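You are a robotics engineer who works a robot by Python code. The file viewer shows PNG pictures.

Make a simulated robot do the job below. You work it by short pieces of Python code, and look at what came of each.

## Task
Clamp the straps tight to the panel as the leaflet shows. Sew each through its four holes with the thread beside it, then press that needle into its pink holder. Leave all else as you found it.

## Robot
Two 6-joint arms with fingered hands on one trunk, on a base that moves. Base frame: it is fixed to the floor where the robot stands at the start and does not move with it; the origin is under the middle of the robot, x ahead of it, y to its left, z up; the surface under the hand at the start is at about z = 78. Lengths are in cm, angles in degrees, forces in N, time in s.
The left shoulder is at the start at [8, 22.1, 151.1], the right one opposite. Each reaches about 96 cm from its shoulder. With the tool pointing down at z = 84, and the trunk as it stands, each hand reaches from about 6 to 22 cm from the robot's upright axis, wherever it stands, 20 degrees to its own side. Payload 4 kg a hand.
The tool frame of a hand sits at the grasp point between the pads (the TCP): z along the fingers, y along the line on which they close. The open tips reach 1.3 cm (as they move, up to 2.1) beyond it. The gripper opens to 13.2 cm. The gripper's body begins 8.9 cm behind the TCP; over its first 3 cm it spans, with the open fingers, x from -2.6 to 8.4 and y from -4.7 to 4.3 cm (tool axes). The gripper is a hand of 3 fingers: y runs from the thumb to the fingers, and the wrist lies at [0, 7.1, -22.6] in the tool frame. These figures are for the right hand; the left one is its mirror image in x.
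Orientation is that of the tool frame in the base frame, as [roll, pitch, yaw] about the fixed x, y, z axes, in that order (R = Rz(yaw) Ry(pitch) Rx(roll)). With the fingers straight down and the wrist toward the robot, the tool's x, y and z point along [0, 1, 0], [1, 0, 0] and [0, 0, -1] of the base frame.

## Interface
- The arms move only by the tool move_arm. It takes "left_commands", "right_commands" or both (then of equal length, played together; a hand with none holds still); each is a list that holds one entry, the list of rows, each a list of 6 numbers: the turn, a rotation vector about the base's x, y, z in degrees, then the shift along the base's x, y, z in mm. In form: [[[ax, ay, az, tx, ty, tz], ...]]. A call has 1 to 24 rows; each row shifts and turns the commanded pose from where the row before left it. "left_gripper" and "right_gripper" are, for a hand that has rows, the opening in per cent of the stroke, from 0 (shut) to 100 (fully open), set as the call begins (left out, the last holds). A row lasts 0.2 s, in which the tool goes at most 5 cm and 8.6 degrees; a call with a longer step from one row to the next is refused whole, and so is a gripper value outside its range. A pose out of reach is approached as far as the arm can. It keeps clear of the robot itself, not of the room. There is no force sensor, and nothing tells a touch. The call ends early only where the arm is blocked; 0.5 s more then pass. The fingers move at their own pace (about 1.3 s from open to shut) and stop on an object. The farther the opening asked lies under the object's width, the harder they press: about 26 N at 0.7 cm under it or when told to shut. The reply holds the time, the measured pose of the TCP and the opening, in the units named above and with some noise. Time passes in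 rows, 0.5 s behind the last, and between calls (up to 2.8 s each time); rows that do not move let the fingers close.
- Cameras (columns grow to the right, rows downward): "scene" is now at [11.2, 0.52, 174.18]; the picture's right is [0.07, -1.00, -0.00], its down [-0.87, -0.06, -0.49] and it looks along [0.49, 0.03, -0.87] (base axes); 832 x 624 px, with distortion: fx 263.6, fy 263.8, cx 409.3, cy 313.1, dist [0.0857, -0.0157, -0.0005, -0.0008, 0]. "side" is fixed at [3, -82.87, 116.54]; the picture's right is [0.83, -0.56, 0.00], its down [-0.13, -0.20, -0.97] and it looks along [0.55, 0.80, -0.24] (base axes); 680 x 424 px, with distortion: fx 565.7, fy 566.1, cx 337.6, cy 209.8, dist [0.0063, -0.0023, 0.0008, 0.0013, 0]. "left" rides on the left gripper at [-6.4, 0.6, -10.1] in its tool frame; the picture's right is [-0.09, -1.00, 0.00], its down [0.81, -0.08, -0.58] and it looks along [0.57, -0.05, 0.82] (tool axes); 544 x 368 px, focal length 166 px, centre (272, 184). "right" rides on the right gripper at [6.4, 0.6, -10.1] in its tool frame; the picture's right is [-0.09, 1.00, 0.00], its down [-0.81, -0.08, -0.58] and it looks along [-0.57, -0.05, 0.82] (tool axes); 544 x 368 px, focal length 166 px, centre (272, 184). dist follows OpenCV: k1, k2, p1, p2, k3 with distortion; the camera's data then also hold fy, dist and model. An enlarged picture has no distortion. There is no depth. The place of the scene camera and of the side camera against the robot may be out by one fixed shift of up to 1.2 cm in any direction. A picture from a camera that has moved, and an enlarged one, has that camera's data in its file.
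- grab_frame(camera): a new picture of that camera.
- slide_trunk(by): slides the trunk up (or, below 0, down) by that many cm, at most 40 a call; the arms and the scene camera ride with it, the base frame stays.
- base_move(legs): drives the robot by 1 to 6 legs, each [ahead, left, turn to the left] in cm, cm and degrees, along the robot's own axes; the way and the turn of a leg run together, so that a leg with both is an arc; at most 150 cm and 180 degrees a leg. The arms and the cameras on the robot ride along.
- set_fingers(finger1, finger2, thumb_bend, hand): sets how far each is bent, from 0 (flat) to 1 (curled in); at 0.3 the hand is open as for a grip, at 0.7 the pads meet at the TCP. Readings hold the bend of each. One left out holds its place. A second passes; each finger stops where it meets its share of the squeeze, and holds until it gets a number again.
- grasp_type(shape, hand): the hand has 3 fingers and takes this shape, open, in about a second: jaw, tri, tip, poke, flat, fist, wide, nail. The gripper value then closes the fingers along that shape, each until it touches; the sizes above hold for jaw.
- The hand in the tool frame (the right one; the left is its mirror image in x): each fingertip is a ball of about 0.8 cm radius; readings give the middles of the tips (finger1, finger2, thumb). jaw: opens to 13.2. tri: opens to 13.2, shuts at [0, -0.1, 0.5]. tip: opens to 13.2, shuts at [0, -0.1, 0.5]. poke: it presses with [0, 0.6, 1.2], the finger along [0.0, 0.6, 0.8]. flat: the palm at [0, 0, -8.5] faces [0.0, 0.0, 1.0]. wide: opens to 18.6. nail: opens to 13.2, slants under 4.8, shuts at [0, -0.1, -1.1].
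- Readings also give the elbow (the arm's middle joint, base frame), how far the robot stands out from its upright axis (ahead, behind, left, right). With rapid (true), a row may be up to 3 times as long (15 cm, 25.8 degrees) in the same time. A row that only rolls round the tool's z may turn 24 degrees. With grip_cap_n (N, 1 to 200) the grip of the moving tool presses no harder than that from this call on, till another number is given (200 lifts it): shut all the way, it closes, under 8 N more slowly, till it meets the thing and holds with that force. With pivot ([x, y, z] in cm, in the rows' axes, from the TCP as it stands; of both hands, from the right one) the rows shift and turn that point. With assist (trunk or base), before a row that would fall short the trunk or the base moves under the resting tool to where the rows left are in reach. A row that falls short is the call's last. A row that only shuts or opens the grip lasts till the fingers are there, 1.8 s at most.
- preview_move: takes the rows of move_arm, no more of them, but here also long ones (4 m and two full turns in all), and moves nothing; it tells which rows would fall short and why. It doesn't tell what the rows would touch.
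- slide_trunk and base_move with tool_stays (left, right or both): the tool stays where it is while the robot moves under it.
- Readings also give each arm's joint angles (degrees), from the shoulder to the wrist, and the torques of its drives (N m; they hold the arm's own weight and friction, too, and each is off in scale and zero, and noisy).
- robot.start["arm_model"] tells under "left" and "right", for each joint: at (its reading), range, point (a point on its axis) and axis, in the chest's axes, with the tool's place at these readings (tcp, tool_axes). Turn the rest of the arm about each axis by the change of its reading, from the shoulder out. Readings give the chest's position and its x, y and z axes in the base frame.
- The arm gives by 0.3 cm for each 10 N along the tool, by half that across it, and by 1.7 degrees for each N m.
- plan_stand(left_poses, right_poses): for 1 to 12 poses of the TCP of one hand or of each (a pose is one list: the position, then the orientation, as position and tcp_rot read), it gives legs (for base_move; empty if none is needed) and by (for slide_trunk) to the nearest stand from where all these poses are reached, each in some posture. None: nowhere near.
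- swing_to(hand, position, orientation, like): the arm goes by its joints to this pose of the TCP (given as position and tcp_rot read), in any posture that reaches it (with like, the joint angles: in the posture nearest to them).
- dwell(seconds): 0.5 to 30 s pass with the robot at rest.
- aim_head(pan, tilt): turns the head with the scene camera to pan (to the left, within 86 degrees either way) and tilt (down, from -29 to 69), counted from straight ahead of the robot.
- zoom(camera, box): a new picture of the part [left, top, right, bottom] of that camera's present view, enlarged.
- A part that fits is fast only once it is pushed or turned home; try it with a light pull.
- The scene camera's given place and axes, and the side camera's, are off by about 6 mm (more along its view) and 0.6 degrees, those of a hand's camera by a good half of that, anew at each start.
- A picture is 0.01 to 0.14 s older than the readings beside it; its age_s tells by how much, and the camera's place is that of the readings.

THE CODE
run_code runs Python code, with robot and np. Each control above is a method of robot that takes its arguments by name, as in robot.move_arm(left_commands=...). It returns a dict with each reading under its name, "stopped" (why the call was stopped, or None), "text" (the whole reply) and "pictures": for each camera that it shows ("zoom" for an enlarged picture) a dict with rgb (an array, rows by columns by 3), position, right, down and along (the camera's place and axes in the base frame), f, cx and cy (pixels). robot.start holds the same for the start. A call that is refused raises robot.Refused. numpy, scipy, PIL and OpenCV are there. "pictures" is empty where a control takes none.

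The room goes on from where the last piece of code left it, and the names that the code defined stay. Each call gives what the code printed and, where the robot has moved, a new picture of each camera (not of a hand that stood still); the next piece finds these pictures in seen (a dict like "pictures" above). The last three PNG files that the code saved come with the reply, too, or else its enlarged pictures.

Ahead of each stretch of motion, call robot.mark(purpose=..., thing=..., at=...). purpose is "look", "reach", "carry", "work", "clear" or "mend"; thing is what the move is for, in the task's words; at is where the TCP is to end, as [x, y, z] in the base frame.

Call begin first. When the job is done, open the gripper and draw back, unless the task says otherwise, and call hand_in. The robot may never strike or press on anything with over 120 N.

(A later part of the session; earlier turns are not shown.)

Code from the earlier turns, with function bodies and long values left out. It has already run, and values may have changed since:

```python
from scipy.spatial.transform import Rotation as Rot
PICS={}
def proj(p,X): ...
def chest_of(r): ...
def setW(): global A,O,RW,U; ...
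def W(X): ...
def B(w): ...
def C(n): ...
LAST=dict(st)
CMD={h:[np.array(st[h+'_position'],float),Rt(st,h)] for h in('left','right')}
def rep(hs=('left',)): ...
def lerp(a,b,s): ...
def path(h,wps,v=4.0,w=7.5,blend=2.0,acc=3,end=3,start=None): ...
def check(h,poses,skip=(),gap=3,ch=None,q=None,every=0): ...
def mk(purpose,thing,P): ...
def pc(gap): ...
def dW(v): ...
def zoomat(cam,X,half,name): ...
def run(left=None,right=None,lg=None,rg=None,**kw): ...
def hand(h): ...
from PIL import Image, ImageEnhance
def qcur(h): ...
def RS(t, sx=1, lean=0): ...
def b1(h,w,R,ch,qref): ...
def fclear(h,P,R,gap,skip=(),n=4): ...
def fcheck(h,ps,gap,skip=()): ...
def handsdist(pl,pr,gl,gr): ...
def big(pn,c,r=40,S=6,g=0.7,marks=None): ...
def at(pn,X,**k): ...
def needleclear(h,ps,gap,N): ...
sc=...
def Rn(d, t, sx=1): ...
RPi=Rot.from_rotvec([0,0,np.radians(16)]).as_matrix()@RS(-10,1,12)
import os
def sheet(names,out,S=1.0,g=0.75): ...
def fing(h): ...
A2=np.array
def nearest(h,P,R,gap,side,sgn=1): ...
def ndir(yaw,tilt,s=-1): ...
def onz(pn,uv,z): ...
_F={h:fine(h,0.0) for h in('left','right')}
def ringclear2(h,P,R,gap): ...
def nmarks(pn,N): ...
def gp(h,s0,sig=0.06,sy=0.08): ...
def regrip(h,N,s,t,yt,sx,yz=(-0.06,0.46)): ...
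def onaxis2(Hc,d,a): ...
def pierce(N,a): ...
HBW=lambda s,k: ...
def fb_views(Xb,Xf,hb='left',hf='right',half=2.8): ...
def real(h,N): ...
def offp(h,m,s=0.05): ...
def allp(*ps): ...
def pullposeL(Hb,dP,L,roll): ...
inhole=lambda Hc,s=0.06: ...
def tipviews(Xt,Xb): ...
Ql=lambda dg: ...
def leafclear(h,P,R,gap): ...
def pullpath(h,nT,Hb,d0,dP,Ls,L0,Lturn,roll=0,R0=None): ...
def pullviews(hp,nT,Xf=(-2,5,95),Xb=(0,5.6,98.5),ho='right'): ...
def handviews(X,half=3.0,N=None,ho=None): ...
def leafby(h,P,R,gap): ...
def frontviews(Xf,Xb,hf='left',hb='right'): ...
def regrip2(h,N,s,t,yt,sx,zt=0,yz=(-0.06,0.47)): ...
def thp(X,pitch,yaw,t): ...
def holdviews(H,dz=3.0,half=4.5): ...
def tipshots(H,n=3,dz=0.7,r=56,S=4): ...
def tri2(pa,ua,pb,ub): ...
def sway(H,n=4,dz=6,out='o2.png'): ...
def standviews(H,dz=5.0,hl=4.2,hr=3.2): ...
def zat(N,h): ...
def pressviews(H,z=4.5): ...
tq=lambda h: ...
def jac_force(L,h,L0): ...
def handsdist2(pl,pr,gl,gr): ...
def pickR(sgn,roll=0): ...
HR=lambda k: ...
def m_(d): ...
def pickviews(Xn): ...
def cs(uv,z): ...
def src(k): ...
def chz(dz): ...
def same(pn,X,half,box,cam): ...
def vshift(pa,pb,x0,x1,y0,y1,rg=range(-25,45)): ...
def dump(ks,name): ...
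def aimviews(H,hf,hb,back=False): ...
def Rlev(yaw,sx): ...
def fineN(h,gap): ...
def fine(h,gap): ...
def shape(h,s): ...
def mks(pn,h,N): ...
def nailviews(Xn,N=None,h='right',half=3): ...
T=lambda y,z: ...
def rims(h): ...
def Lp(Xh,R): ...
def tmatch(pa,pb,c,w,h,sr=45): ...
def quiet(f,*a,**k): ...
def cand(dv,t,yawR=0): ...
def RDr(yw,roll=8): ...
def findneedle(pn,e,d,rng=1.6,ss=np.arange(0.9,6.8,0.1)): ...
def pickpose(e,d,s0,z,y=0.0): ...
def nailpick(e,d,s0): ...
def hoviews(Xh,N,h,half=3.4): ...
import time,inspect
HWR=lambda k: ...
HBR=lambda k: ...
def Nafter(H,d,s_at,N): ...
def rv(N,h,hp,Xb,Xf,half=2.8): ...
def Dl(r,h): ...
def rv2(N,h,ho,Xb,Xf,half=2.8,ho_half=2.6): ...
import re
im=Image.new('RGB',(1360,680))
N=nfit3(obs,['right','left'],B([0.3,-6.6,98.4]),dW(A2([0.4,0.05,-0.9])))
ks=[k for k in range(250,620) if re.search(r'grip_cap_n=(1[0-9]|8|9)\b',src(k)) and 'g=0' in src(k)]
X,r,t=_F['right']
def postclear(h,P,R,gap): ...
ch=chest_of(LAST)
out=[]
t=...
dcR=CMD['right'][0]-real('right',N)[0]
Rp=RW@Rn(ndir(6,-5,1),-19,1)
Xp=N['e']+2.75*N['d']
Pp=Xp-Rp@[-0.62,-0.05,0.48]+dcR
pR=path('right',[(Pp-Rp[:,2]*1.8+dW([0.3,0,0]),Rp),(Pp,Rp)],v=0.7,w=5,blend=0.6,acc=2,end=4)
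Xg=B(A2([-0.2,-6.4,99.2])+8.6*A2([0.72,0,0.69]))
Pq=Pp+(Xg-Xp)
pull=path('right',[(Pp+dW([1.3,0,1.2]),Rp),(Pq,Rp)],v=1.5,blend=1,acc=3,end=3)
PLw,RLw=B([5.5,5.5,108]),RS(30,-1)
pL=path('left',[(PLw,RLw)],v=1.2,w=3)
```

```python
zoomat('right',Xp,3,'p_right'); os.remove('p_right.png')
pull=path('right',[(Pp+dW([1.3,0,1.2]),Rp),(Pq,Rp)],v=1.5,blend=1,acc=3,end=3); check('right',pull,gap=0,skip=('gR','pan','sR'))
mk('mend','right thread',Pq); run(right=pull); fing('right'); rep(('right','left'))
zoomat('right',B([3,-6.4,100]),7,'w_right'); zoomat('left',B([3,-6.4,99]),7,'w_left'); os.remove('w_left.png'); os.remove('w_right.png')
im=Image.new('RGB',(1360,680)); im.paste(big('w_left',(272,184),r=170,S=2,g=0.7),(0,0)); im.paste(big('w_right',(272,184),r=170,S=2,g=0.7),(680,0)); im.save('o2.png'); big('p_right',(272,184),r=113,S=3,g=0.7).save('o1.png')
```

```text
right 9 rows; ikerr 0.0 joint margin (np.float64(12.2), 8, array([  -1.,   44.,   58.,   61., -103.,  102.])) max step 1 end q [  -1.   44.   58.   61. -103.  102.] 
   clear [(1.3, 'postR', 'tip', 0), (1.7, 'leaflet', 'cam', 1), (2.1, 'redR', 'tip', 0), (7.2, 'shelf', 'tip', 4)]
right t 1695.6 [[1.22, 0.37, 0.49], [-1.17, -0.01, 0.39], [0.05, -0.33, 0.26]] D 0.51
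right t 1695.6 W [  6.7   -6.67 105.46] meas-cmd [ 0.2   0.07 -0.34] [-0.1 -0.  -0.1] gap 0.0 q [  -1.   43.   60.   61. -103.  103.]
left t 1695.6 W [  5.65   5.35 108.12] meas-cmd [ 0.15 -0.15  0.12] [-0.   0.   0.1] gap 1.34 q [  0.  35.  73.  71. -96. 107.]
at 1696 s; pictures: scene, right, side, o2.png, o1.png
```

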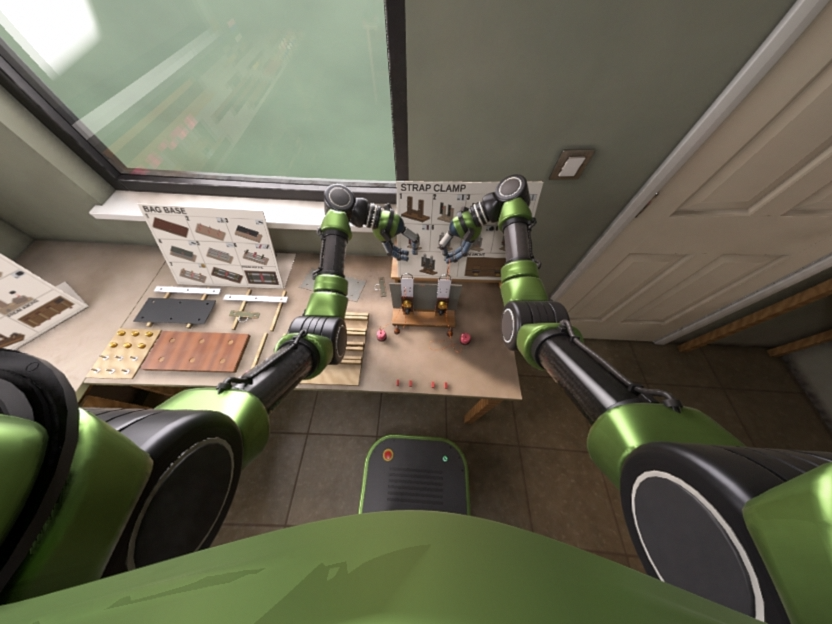

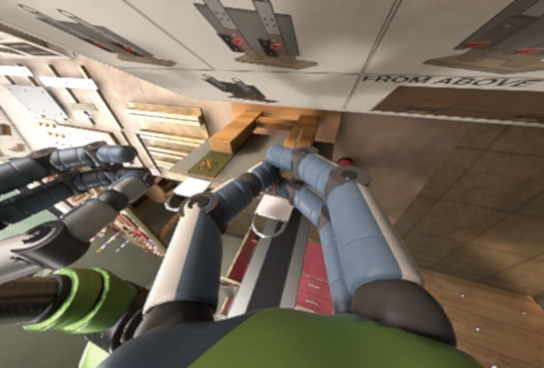

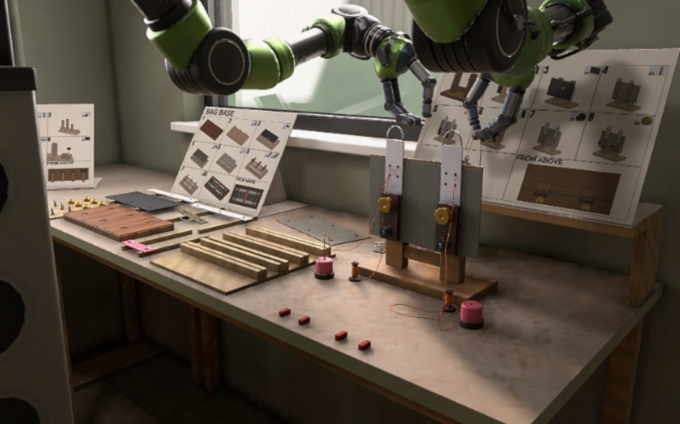

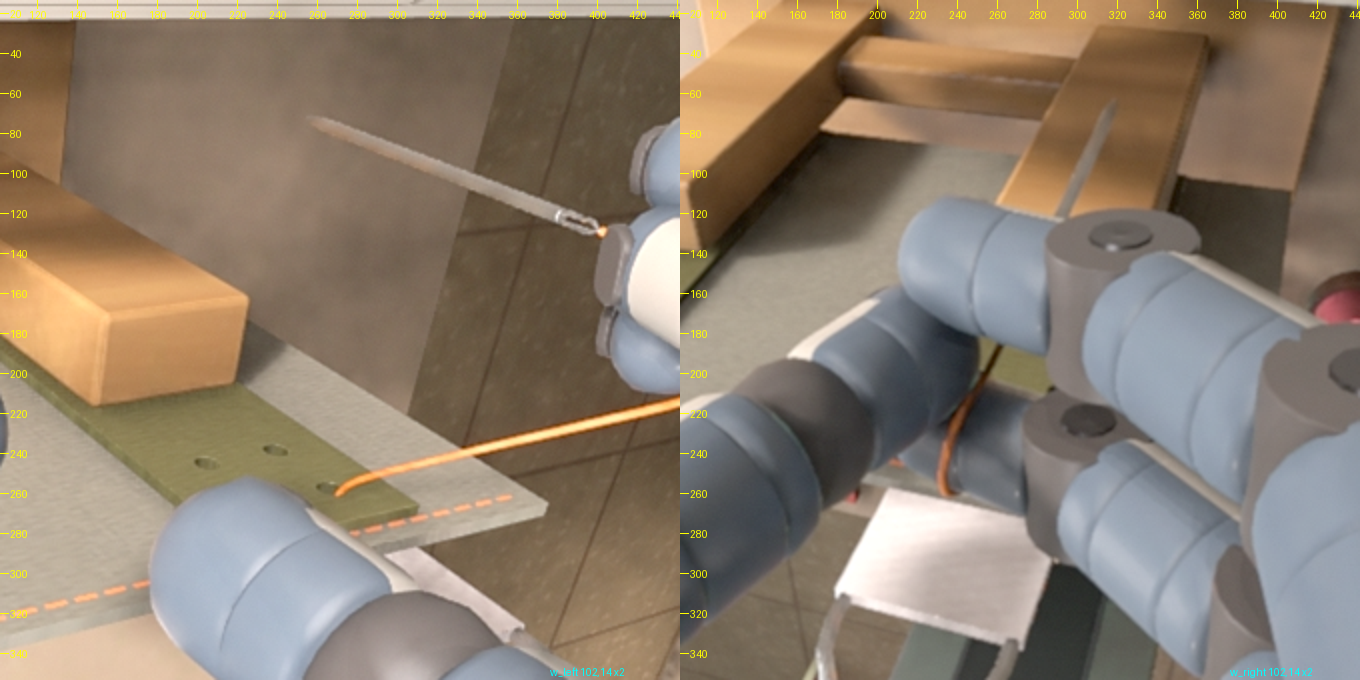

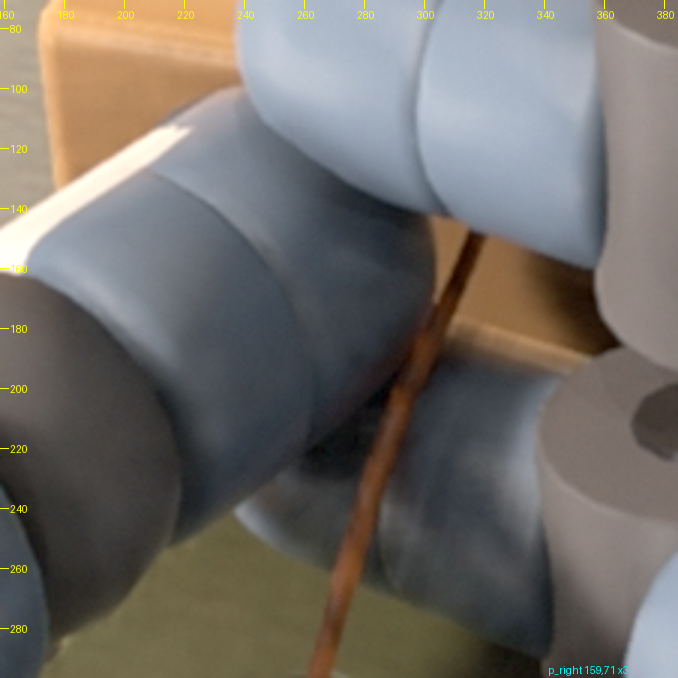

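```python
Hb=A2([-0.2,-6.7,99.25]); P,R=CMD['right']; Rq=RW@Rn(ndir(0,0,1),-22,1)
X1=B([5.3,-25.5,109.5]); pull=path('right',[(X1,Rq)],v=1.5,w=3,acc=5,end=5); check('right',pull,gap=0); print(np.linalg.norm(W(X1)-Hb),len(pull))
for X in([4.5,-42,113],[1,-21,88],[1,-21,80]): print(X,b1('right',X,Rq,ch,qcur('right')),fclear('right',B(X),Rq,0,n=3))
mk('work','right thread',X1); run(right=pull); fing('right'); rep(('right',))
def hookviews(Xf=(-4,-7,89),hf=13):
    Xr=hand('right')[0]-[0,0,3.5]; zoomat('right',Xr,5,'v_right'); zoomat('left',Xr,7,'v_left'); zoomat('side',B(Xf),hf,'v_side'); zoomat('scene',Xr,7,'v_scene')
    for n in('v_left','v_right','v_side','v_scene'): os.remove(n+'.png')
    sheet(['v_left','v_right','v_side','v_scene'],'o1.png')
hookviews()
```

```text
right 17 rows; ikerr 0.0 joint margin (np.float64(1.1), 16, array([  18.,   42.,   67.,   67., -114.,   99.])) max step 1 end q [  18.   42.   67.   67. -114.   99.] 
   clear [(2.7, 'leaflet', 'cam', 0), (5.0, 'sR', 'tip', 0), (6.3, 'pan', 'tip', 0), (9.3, 'wall', 'cam', 8)]
22.107747510770974 17
[4.5, -42, 113] None [(11.9, 'wall', 'cam'), (19.7, 'shelf', 'fing'), (32.6, 'pan', 'thumb')]
[1, -21, 88] (17, [15, 32, 48, 60, -98, 74]) [(0.9, 'leaflet', 'cam'), (3.7, 'shelf', 'cam'), (7.4, 'pan', 'thumb')]
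[1, -21, 80] None [(-3.1, 'leaflet', 'cam'), (-1.0, 'shelf', 'cam'), (0.3, 'table', 'fing')]
right t 1699.7 [[1.22, 0.37, 0.49], [-1.17, -0.01, 0.39], [0.05, -0.33, 0.26]] D 0.51
right t 1699.7 W [  5.41 -25.48 109.04] meas-cmd [ 0.11  0.02 -0.46] [0.1 0.2 0.2] gap 0.0 q [  18.   41.   68.   67. -114.  100.]
at 1701 s; pictures: scene, right, side, o1.png
```

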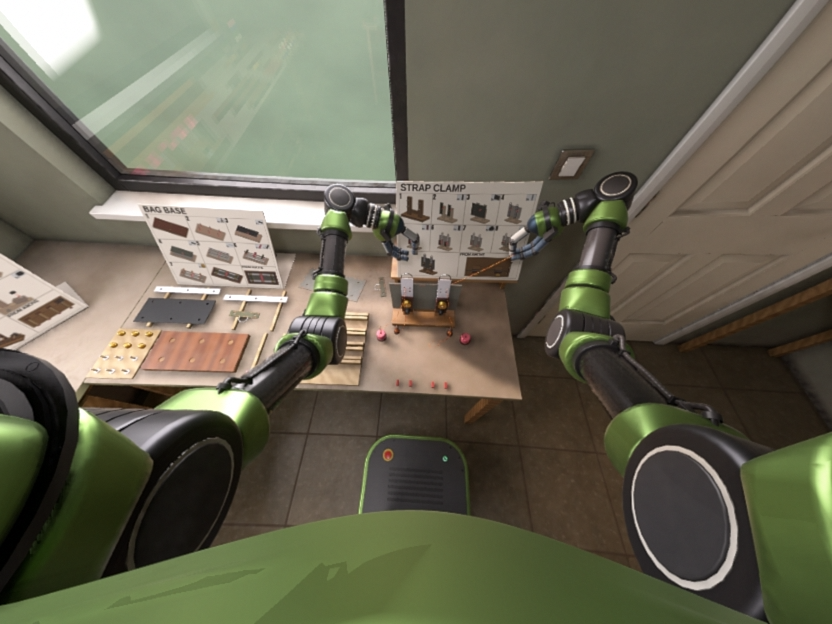

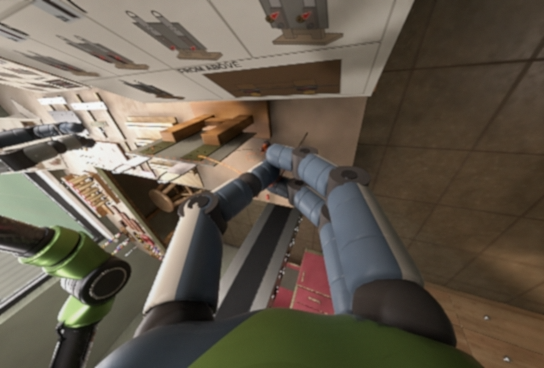

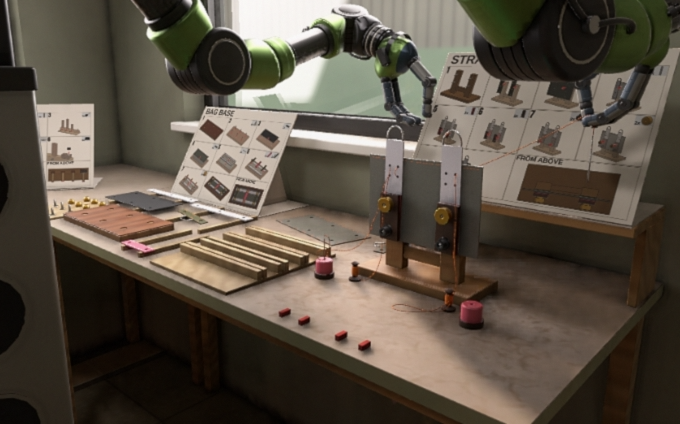

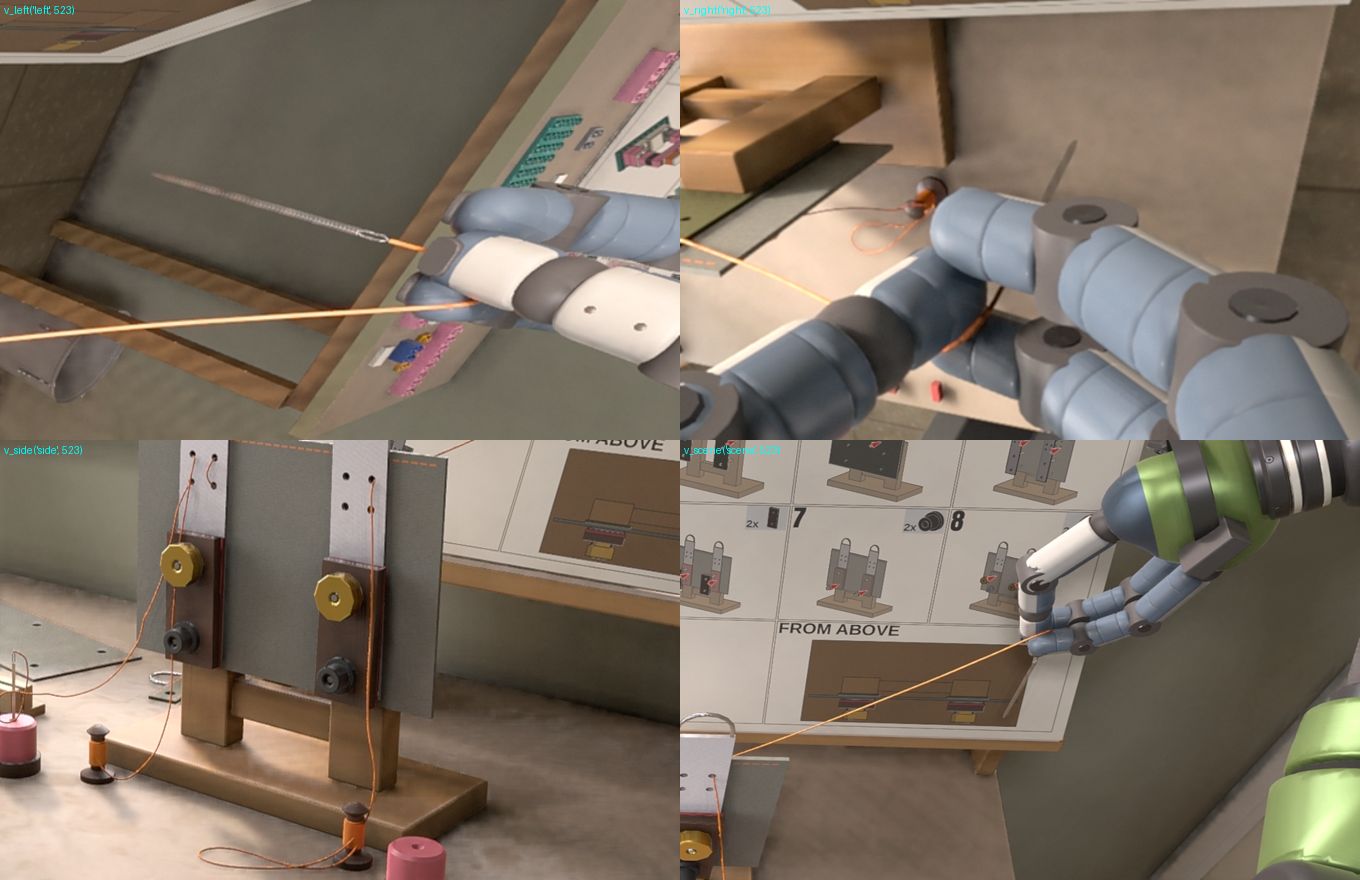

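```python
sc=seen['scene']; print('table edge',[W(onz(sc,uv,78.05)).round(1) for uv in((513,335),(521,397))],'leg',W(onz(sc,(504,297),78.05)).round(1))
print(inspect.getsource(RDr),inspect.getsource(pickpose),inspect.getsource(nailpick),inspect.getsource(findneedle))
ch=chest_of(LAST)
def Rdn(yaw,lean=0,roll=0):
    """z down, x at yaw (0=+a, -90=-u); lean>0: the hand's back toward +x; roll>0: back toward +y"""
    x=A2([np.cos(np.radians(yaw)),np.sin(np.radians(yaw)),0]); z=A2([0,0,-1.]); R=np.array([x,np.cross(z,x),z]).T
    return RW@R@Rot.from_euler('yx',[-lean,roll],degrees=True).as_matrix()
for X,R in(([2.5,-38.5,111],Rdn(-70,20,15)),([2.5,-38.5,111],Rdn(-90,25,10)),([-0.5,-26.5,91],Rdn(-90,10,8)),([-0.5,-17.5,80],Rdn(-90,5,8)),([-0.5,-23.5,78],Rdn(-90,0,8)),([-0.5,-23.5,78],Rdn(-75,0,8))):
    print(X,(RW.T@R)[:,2].round(2),b1('right',X,R,ch,qcur('right')),fclear('right',B(X),R,0,n=3))
```

```text
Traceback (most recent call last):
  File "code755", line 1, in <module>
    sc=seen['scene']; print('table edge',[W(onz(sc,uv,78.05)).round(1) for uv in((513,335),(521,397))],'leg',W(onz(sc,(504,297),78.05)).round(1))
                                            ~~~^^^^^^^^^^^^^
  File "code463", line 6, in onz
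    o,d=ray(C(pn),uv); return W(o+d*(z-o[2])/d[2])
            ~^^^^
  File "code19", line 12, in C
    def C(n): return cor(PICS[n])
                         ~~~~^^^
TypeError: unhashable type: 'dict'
at 1701 s; pictures: none, as the robot has not moved
```

```python
zoomat('scene',B([0,-24,78]),14,'v_scene'); big('v_scene',(416,312),r=340,S=1,marks=[np.array([B([a,u,78.05]) for a in(-8,-4,0,4) for u in(-16,-20,-24,-28,-32)])]).save('o1.png'); os.remove('v_scene.png')
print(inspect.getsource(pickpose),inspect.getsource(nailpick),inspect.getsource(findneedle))
ch=chest_of(LAST)
def Rdn(yaw,lean=0,roll=0):
    """z down, x at yaw (0=+a, -90=-u); lean>0: the hand's back toward +x; roll>0: back toward +y"""
    x=A2([np.cos(np.radians(yaw)),np.sin(np.radians(yaw)),0]); z=A2([0,0,-1.]); R=np.array([x,np.cross(z,x),z]).T
    return RW@R@Rot.from_euler('yx',[-lean,roll],degrees=True).as_matrix()
for X,R in(([2.5,-38.5,111],Rdn(-70,20,15)),([2.5,-38.5,111],Rdn(-90,25,10)),([-0.5,-26.5,91],Rdn(-90,10,8)),([-0.5,-17.5,80],Rdn(-90,5,8)),([-0.5,-23.5,78],Rdn(-90,0,8)),([-0.5,-23.5,78],Rdn(-75,0,8))):
    print(X,(RW.T@R)[:,2].round(2),b1('right',X,R,ch,qcur('right')),fclear('right',B(X),R,0,n=3))
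```

```text
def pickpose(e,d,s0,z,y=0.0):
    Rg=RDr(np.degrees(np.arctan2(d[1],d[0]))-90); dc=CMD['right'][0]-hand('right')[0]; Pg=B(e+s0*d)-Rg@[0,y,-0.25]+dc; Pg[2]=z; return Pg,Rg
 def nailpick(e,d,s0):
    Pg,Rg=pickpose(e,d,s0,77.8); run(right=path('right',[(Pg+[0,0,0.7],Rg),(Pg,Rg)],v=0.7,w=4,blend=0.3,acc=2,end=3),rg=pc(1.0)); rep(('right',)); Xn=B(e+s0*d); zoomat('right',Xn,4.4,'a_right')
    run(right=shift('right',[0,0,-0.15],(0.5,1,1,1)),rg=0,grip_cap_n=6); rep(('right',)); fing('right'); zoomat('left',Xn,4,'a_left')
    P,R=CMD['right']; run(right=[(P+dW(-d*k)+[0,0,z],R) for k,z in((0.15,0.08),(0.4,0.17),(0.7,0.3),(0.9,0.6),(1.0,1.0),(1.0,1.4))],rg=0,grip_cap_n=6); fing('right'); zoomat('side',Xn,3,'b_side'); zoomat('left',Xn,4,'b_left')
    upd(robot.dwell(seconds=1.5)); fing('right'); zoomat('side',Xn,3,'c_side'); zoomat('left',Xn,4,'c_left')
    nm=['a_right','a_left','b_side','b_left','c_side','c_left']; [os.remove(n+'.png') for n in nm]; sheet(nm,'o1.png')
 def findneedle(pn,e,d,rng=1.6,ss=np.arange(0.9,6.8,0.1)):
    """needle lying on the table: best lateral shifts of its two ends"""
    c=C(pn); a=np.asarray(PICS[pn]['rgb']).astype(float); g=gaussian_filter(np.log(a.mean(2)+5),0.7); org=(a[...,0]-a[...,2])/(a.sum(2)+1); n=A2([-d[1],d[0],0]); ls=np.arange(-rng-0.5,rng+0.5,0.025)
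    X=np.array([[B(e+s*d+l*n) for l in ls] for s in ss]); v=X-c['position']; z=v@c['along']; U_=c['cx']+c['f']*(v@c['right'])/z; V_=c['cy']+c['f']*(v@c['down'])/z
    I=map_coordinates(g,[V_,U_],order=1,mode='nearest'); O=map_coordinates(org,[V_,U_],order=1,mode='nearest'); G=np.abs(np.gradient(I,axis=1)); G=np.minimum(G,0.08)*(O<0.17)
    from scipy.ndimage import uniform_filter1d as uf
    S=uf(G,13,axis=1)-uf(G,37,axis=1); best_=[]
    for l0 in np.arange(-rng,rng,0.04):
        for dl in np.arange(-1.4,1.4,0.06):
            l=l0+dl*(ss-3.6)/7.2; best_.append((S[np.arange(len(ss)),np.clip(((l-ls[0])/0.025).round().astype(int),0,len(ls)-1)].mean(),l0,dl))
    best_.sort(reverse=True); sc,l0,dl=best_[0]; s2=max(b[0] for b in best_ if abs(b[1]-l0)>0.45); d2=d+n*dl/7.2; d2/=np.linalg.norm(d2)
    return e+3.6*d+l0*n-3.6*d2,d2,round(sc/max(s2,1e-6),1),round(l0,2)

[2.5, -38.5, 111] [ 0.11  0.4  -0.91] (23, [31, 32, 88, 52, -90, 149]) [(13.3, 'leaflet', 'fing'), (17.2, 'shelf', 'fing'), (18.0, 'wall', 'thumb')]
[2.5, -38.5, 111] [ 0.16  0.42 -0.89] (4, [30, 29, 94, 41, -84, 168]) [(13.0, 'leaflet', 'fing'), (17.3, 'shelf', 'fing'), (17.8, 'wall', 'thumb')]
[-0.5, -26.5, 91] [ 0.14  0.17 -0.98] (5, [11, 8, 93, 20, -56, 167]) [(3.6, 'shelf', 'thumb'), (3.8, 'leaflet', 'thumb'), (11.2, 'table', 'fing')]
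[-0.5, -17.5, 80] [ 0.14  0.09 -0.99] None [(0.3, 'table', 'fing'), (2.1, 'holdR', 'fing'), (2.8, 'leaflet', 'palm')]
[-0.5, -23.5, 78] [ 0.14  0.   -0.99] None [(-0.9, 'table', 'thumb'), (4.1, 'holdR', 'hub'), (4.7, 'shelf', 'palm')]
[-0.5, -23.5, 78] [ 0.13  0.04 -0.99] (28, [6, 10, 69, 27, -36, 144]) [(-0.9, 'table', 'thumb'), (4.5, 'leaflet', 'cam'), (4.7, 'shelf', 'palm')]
at 1701 s; pictures: o1.png
```

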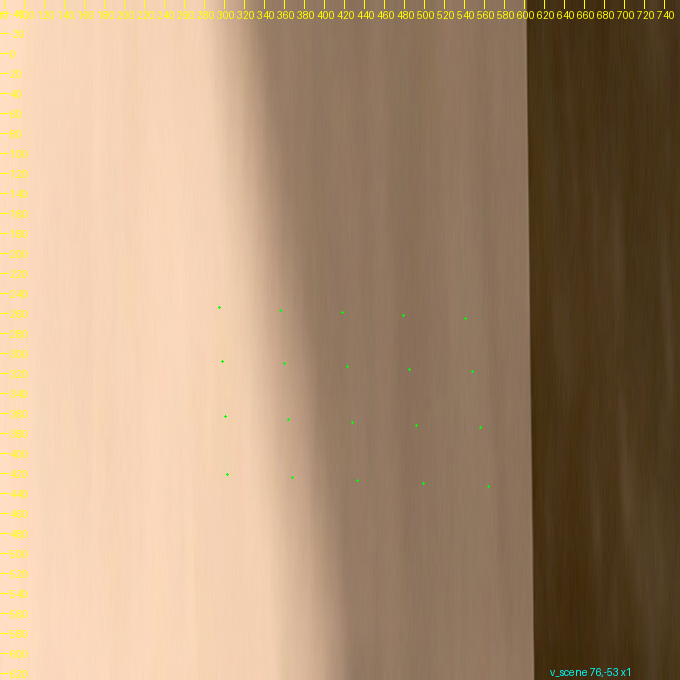

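```python
zoomat('scene',B([0,-24,78]),14,'v_scene'); a=np.asarray(PICS['v_scene']['rgb']).astype(float).mean(2); c=C('v_scene')
for aa in(-8,0):
    us=np.arange(-20,-40,-0.25); v=[a[int(proj(c,B([aa,u,78.05]))[1]),min(831,int(proj(c,B([aa,u,78.05]))[0]))] for u in us]; print('edge at a',aa,us[np.argmin(np.diff(v))])
os.remove('v_scene.png')
R2=Rdn(-55,18,18); X2=B([2.5,-37.5,111]); R3=Rdn(-40,4,10); X3=B([-7.5,-23.5,91.5])
p1=path('right',[(X2,R2)],v=1.5,w=4,acc=4,end=4); p2=path('right',[(B([-3,-30,101]),lerp((X2,R2),(X3,R3),0.5)[1]),(X3,R3)],v=2.0,w=4,blend=6,acc=5,end=7,start=p1[-1])
q=check('right',p1,gap=0); check('right',p2,gap=0,q=q); print(len(p1),len(p2),np.linalg.norm(W(X2)-Hb))
for X,R in(([0,-23.5,81],R3),([-3.5,-23.5,78],Rdn(0,0,8)),([-3.5,-23.5,78],Rdn(-20,0,8))): print(b1('right',X,R,ch,q),fclear('right',B(X),R,0,n=3))
mk('work','right thread',X2); run(right=p1); fing('right'); zoomat('side',B([-4,-7,89]),13,'w_side'); zoomat('scene',X2-[0,0,3],7,'w_scene')
mk('mend','right needle',X3); run(right=p2); fing('right'); rep(('right',))
Xr=hand('right')[0]-[0,0,5]; zoomat('side',Xr,11,'v_side'); zoomat('scene',Xr,12,'v_scene')
for n in('w_side','w_scene','v_side','v_scene'): os.remove(n+'.png')
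sheet(['w_side','w_scene','v_side','v_scene'],'o1.png')
```

```text
edge at a -8 -33.0
edge at a 0 -33.0
right 16 rows; ikerr 0.0 joint margin (np.float64(1.5), 0, array([  18.,   42.,   67.,   67., -113.,  100.])) max step 3 end q [ 31.  35.  82.  60. -96. 137.] 
   clear [(6.9, 'leaflet', 'cam', 0), (10.6, 'wall', 'cam', 0), (14.9, 'shelf', 'tip', 0)]
right 19 rows; ikerr 0.0 joint margin (np.float64(18.8), 0, array([ 31.,  34.,  82.,  60., -96., 137.])) max step 2 end q [ 15.   5.  97.  46. -83. 118.] 
   clear [(10.3, 'holdR', 'tip', 18), (10.3, 'pan', 'finger', 18), (10.5, 'leaflet', 'tip', 18), (11.0, 'shelf', 'tip', 11)]
16 19 33.075557440502806
(49, [13, 19, 61, 51, -66, 102]) [(0.7, 'leaflet', 'cam'), (1.2, 'shelf', 'cam'), (1.3, 'table', 'fing')]
(28, [13, 26, 45, 46, -87, 68]) [(-0.9, 'table', 'thumb'), (1.1, 'leaflet', 'cam'), (2.5, 'shelf', 'cam')]
(39, [14, 18, 58, 50, -76, 84]) [(-0.9, 'table', 'thumb'), (2.2, 'leaflet', 'cam'), (3.5, 'shelf', 'cam')]
right t 1704.9 [[1.22, 0.37, 0.49], [-1.17, -0.01, 0.39], [0.05, -0.33, 0.26]] D 0.51
right t 1710.0 [[1.22, 0.37, 0.49], [-1.17, -0.01, 0.39], [0.05, -0.33, 0.26]] D 0.51
right t 1710.0 W [ -7.41 -23.36  91.29] meas-cmd [ 0.09  0.14 -0.21] [0.1 0.1 0.3] gap 0.0 q [ 16.   5.  97.  47. -83. 118.]
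at 1710 s; pictures: scene, right, side, o1.png
```

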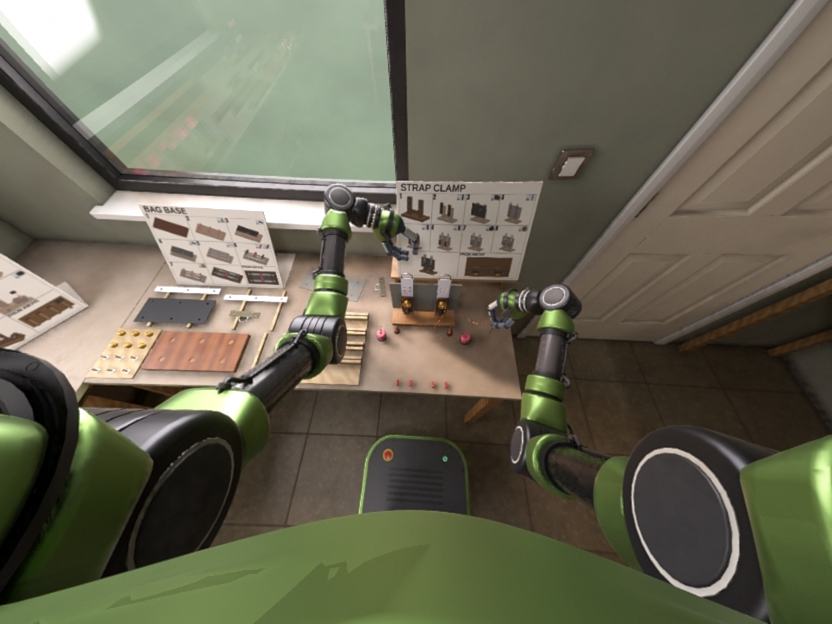

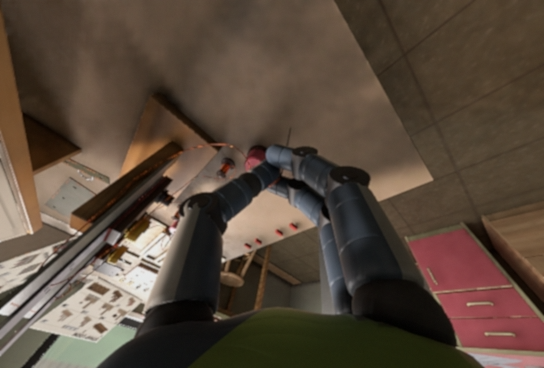

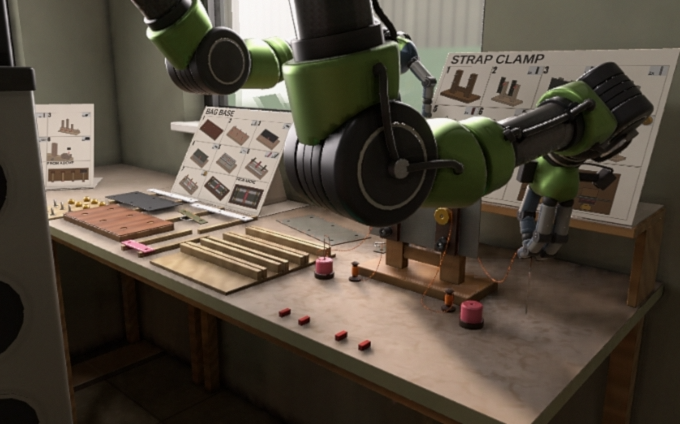

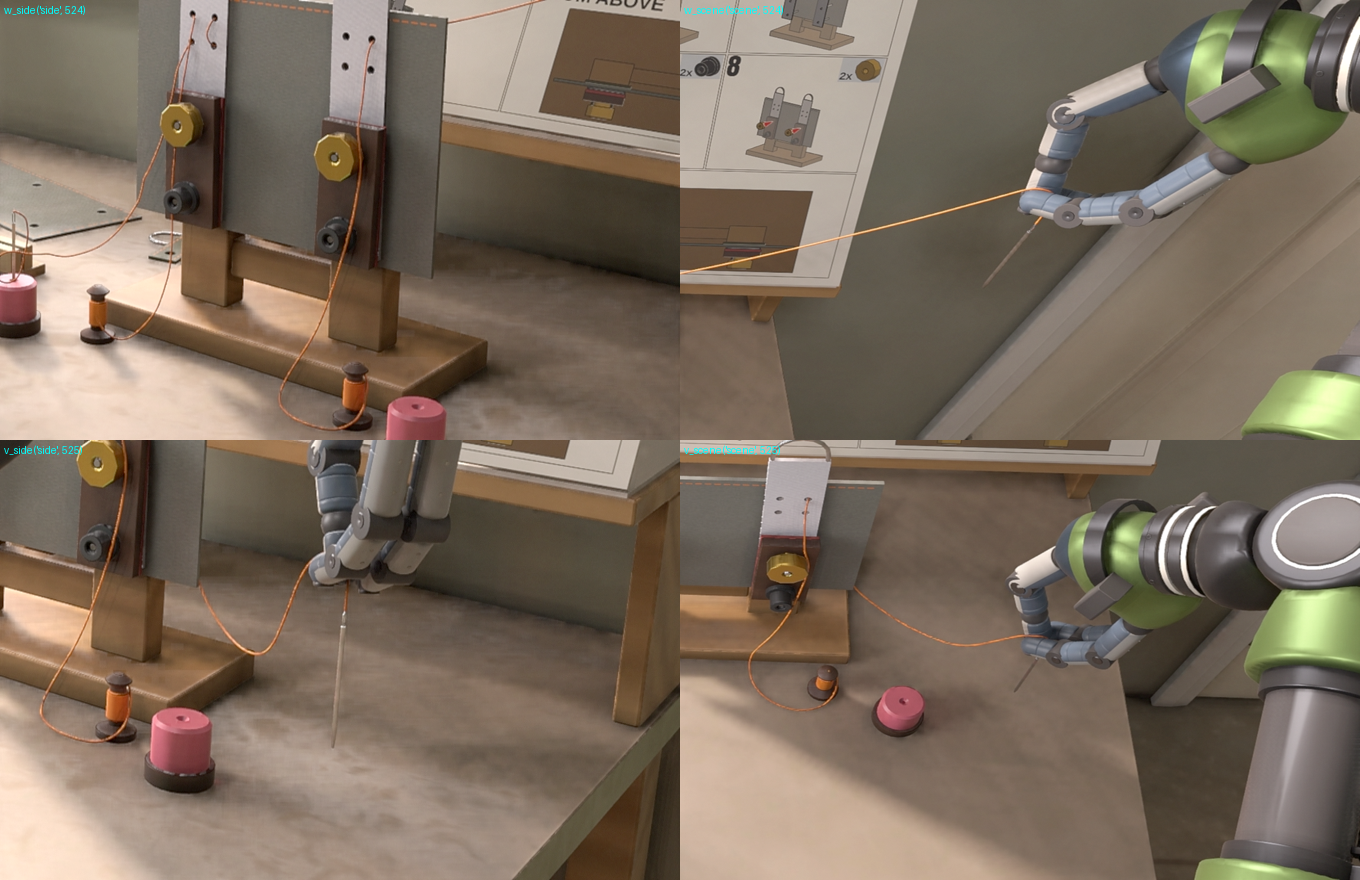

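```python
dl=A2([np.cos(np.radians(-12)),np.sin(np.radians(-12)),0]); T0=A2([-8.3,-23.3,0])
wps=[(B(T0+dl*h+[0,0,z]),R3) for h,z in((0,88.6),(0.5,87.5),(2.6,86.9),(4.8,85.6),(6.4,83.7),(7.0,82),(7.0,80.9))]
pR=path('right',wps,v=1.1,blend=0.8,acc=3,end=4); check('right',pR,gap=0); print(fclear('right',*pR[-1],13.2,n=4),len(pR))
mk('mend','right needle',pR[-1][0]); run(right=pR); rep(('right',))
Xn=B(T0+3.6*dl+[0,0,78.2]); zoomat('side',Xn,8,'w_side')
shape('right','nail'); 
zoomat('side',Xn,8,'v_side'); zoomat('right',Xn,7,'v_right'); zoomat('scene',Xn,7,'v_scene')
for n in('w_side','v_right','v_side','v_scene'): os.remove(n+'.png')
sheet(['w_side','v_side','v_right','v_scene'],'o1.png')
```

```text
right 16 rows; ikerr 0.0 joint margin (np.float64(32.6), 0, array([ 15.,   5.,  96.,  46., -82., 117.])) max step 3 end q [ 15.  17.  64.  51. -68. 101.] 
   clear [(0.7, 'leaflet', 'cam', 15), (1.4, 'table', 'tip', 15), (2.1, 'shelf', 'cam', 13), (7.0, 'holdR', 'tip', 5)]
[(0.1, 'table', 'fing'), (1.9, 'leaflet', 'cam'), (2.6, 'shelf', 'cam'), (6.2, 'standbase', 'thumb')] 16
right t 1713.7 W [ -1.42 -24.71  80.62] meas-cmd [ 0.03  0.05 -0.28] [0.1 0.1 0.2] gap 0.0 q [ 15.  17.  64.  51. -68. 101.]
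at 1716 s; pictures: scene, right, side, o1.png
```

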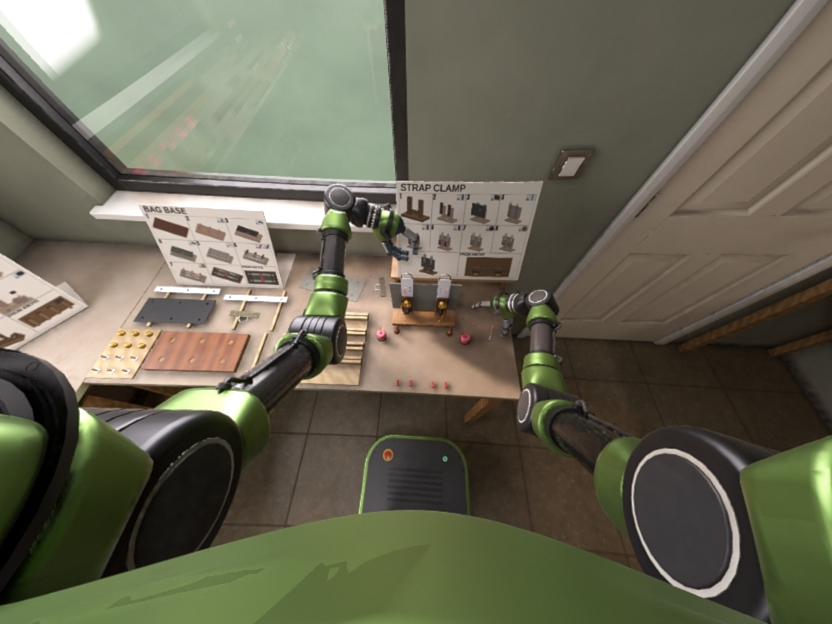

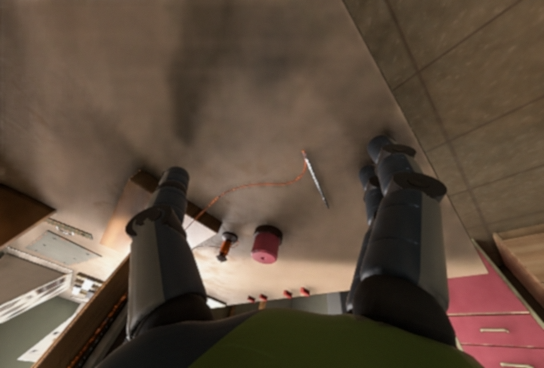

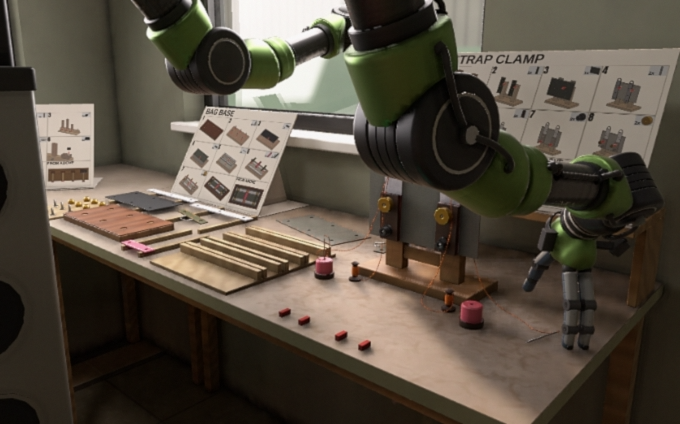

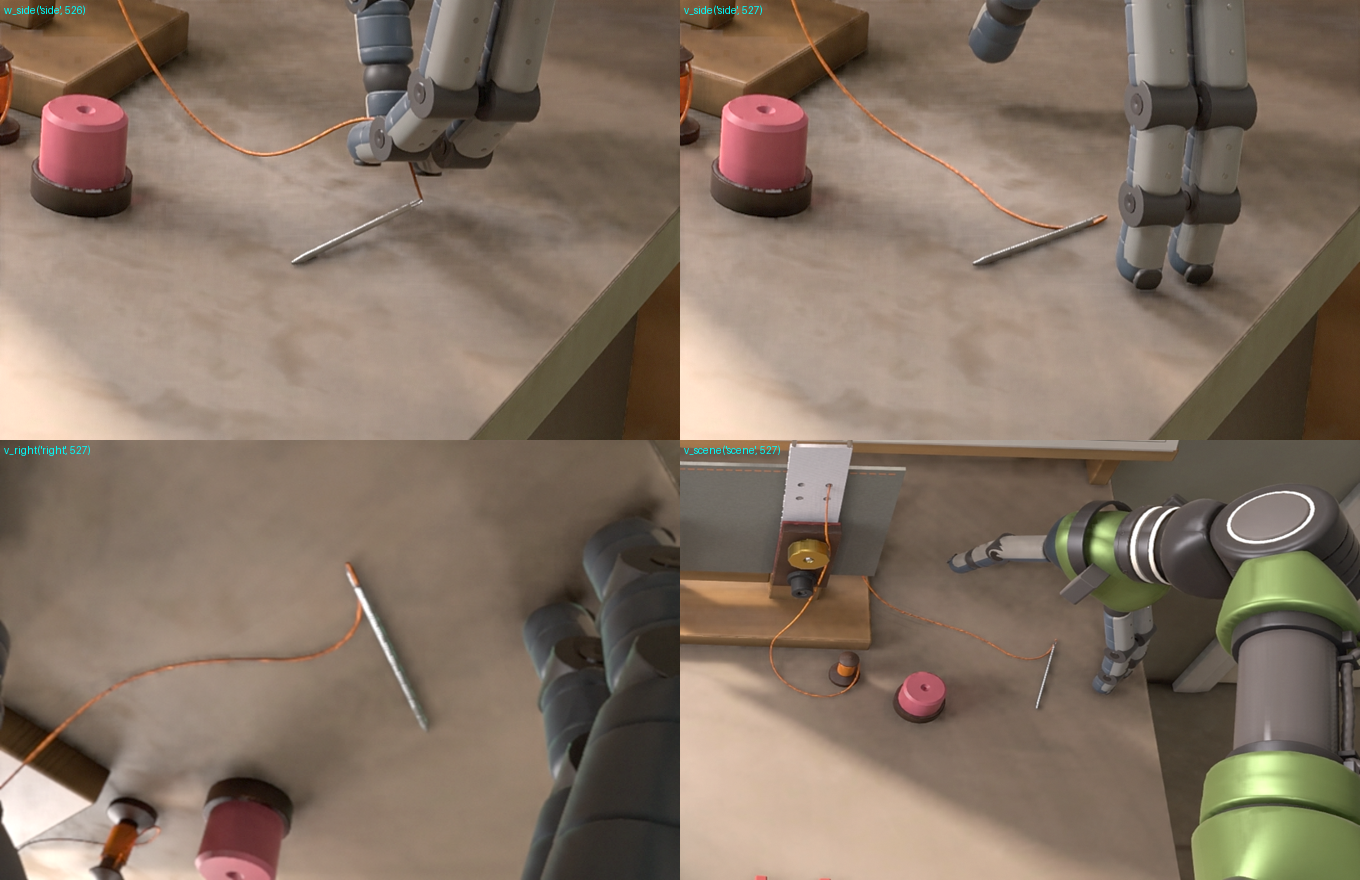

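```python
e=A2([-1.4,-25.4,78.18]); d=A2([-0.965,0.26,0]); d/=np.linalg.norm(d)
for pn in('v_right','v_scene'): print(findneedle(pn,e,d))
e,d,_,_=findneedle('v_right',e,d)
def pickpose2(e,d,s0,z,sg=-1,y=0.0):
    Rg=RDr(np.degrees(np.arctan2(sg*d[1],sg*d[0]))-90); dc=CMD['right'][0]-hand('right')[0]; Pg=B(e+s0*d)-Rg@[0,y,-0.25]+dc; Pg[2]=z; return Pg,Rg
Pg,Rg=pickpose2(e,d,4.4,78.7); P,R=CMD['right']; print(W(Pg),RW.T@Rg)
pR=path('right',[(P+[0,0,0.6]+dW([-1.5,0,0]),lerp((P,R),(Pg,Rg),0.3)[1]),(Pg+[0,0,2.0],Rg),(Pg,Rg)],v=0.8,w=4.5,blend=1,acc=2,end=3); check('right',pR,gap=1.0,skip=('table',)); fcheck('right',pR,1.0); print(len(pR))
mk('reach','right needle',Pg); run(right=pR,rg=pc(1.0)); rep(('right',))
def pv2(e,d):
    Xn=B(e+3.6*d); zoomat('right',Xn,5,'v_right'); zoomat('side',Xn,4,'v_side'); os.remove('v_right.png'); os.remove('v_side.png'); r=findneedle('v_right',e,d,rng=0.8); print(r,findneedle('v_side',e,d,rng=0.8))
    nd=[np.array([B(r[0]+s*r[1]) for s in(0,0.78,2,3,4.4,6,7.2)])]
    im=Image.new('RGB',(1360,680)); im.paste(big('v_right',(272,184),r=170,S=2,g=0.7,marks=nd),(0,0)); im.paste(at('v_side',Xn,r=170,S=2,g=0.7,marks=nd),(680,0)); im.save('o1.png'); return r
r_=pv2(e,d)
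```

```text
(array([ -1.69, -26.46,  78.18]), array([-0.96,  0.29,  0.  ]), np.float64(8.3), np.float64(1.0))
(array([ -1.79, -26.83,  78.18]), array([-0.95,  0.3 ,  0.  ]), np.float64(11.3), np.float64(1.32))
[ -5.98 -25.29  78.7 ] [[ 0.96 -0.28 -0.04]
 [-0.29 -0.95 -0.13]
 [ 0.    0.14 -0.99]]
right 11 rows; ikerr 0.0 joint margin (np.float64(33.9), 7, array([  9.,  15.,  70.,  32., -81.,  94.])) max step 3 end q [  9.  15.  66.  32. -79.  92.] 
   clear [(0.9, 'leaflet', 'cam', 0), (2.2, 'shelf', 'cam', 0), (3.0, 'holdR', 'finger', 9)]
  fine right [(0.7, 'table', 'thumb', 10), (2.1, 'leaflet', 'cam', 0), (2.6, 'holdR', 'thumb', 10), (2.7, 'shelf', 'cam', 0), (6.4, 'standbase', 'thumb', 10)]
11
right t 1719.0 W [ -5.83 -25.23  78.37] meas-cmd [ 0.15  0.06 -0.33] [ 0.2  0.3 -0.2] gap 1.08 q [  9.  15.  67.  32. -79.  92.]
(array([ -1.61, -26.14,  78.18]), array([-0.93,  0.37,  0.  ]), np.float64(1.8), np.float64(-0.64)) (array([ -1.77, -26.53,  78.18]), array([-0.99,  0.1 ,  0.  ]), np.float64(1.8), np.float64(0.76))
at 1719 s; pictures: scene, right, side, o1.png
```

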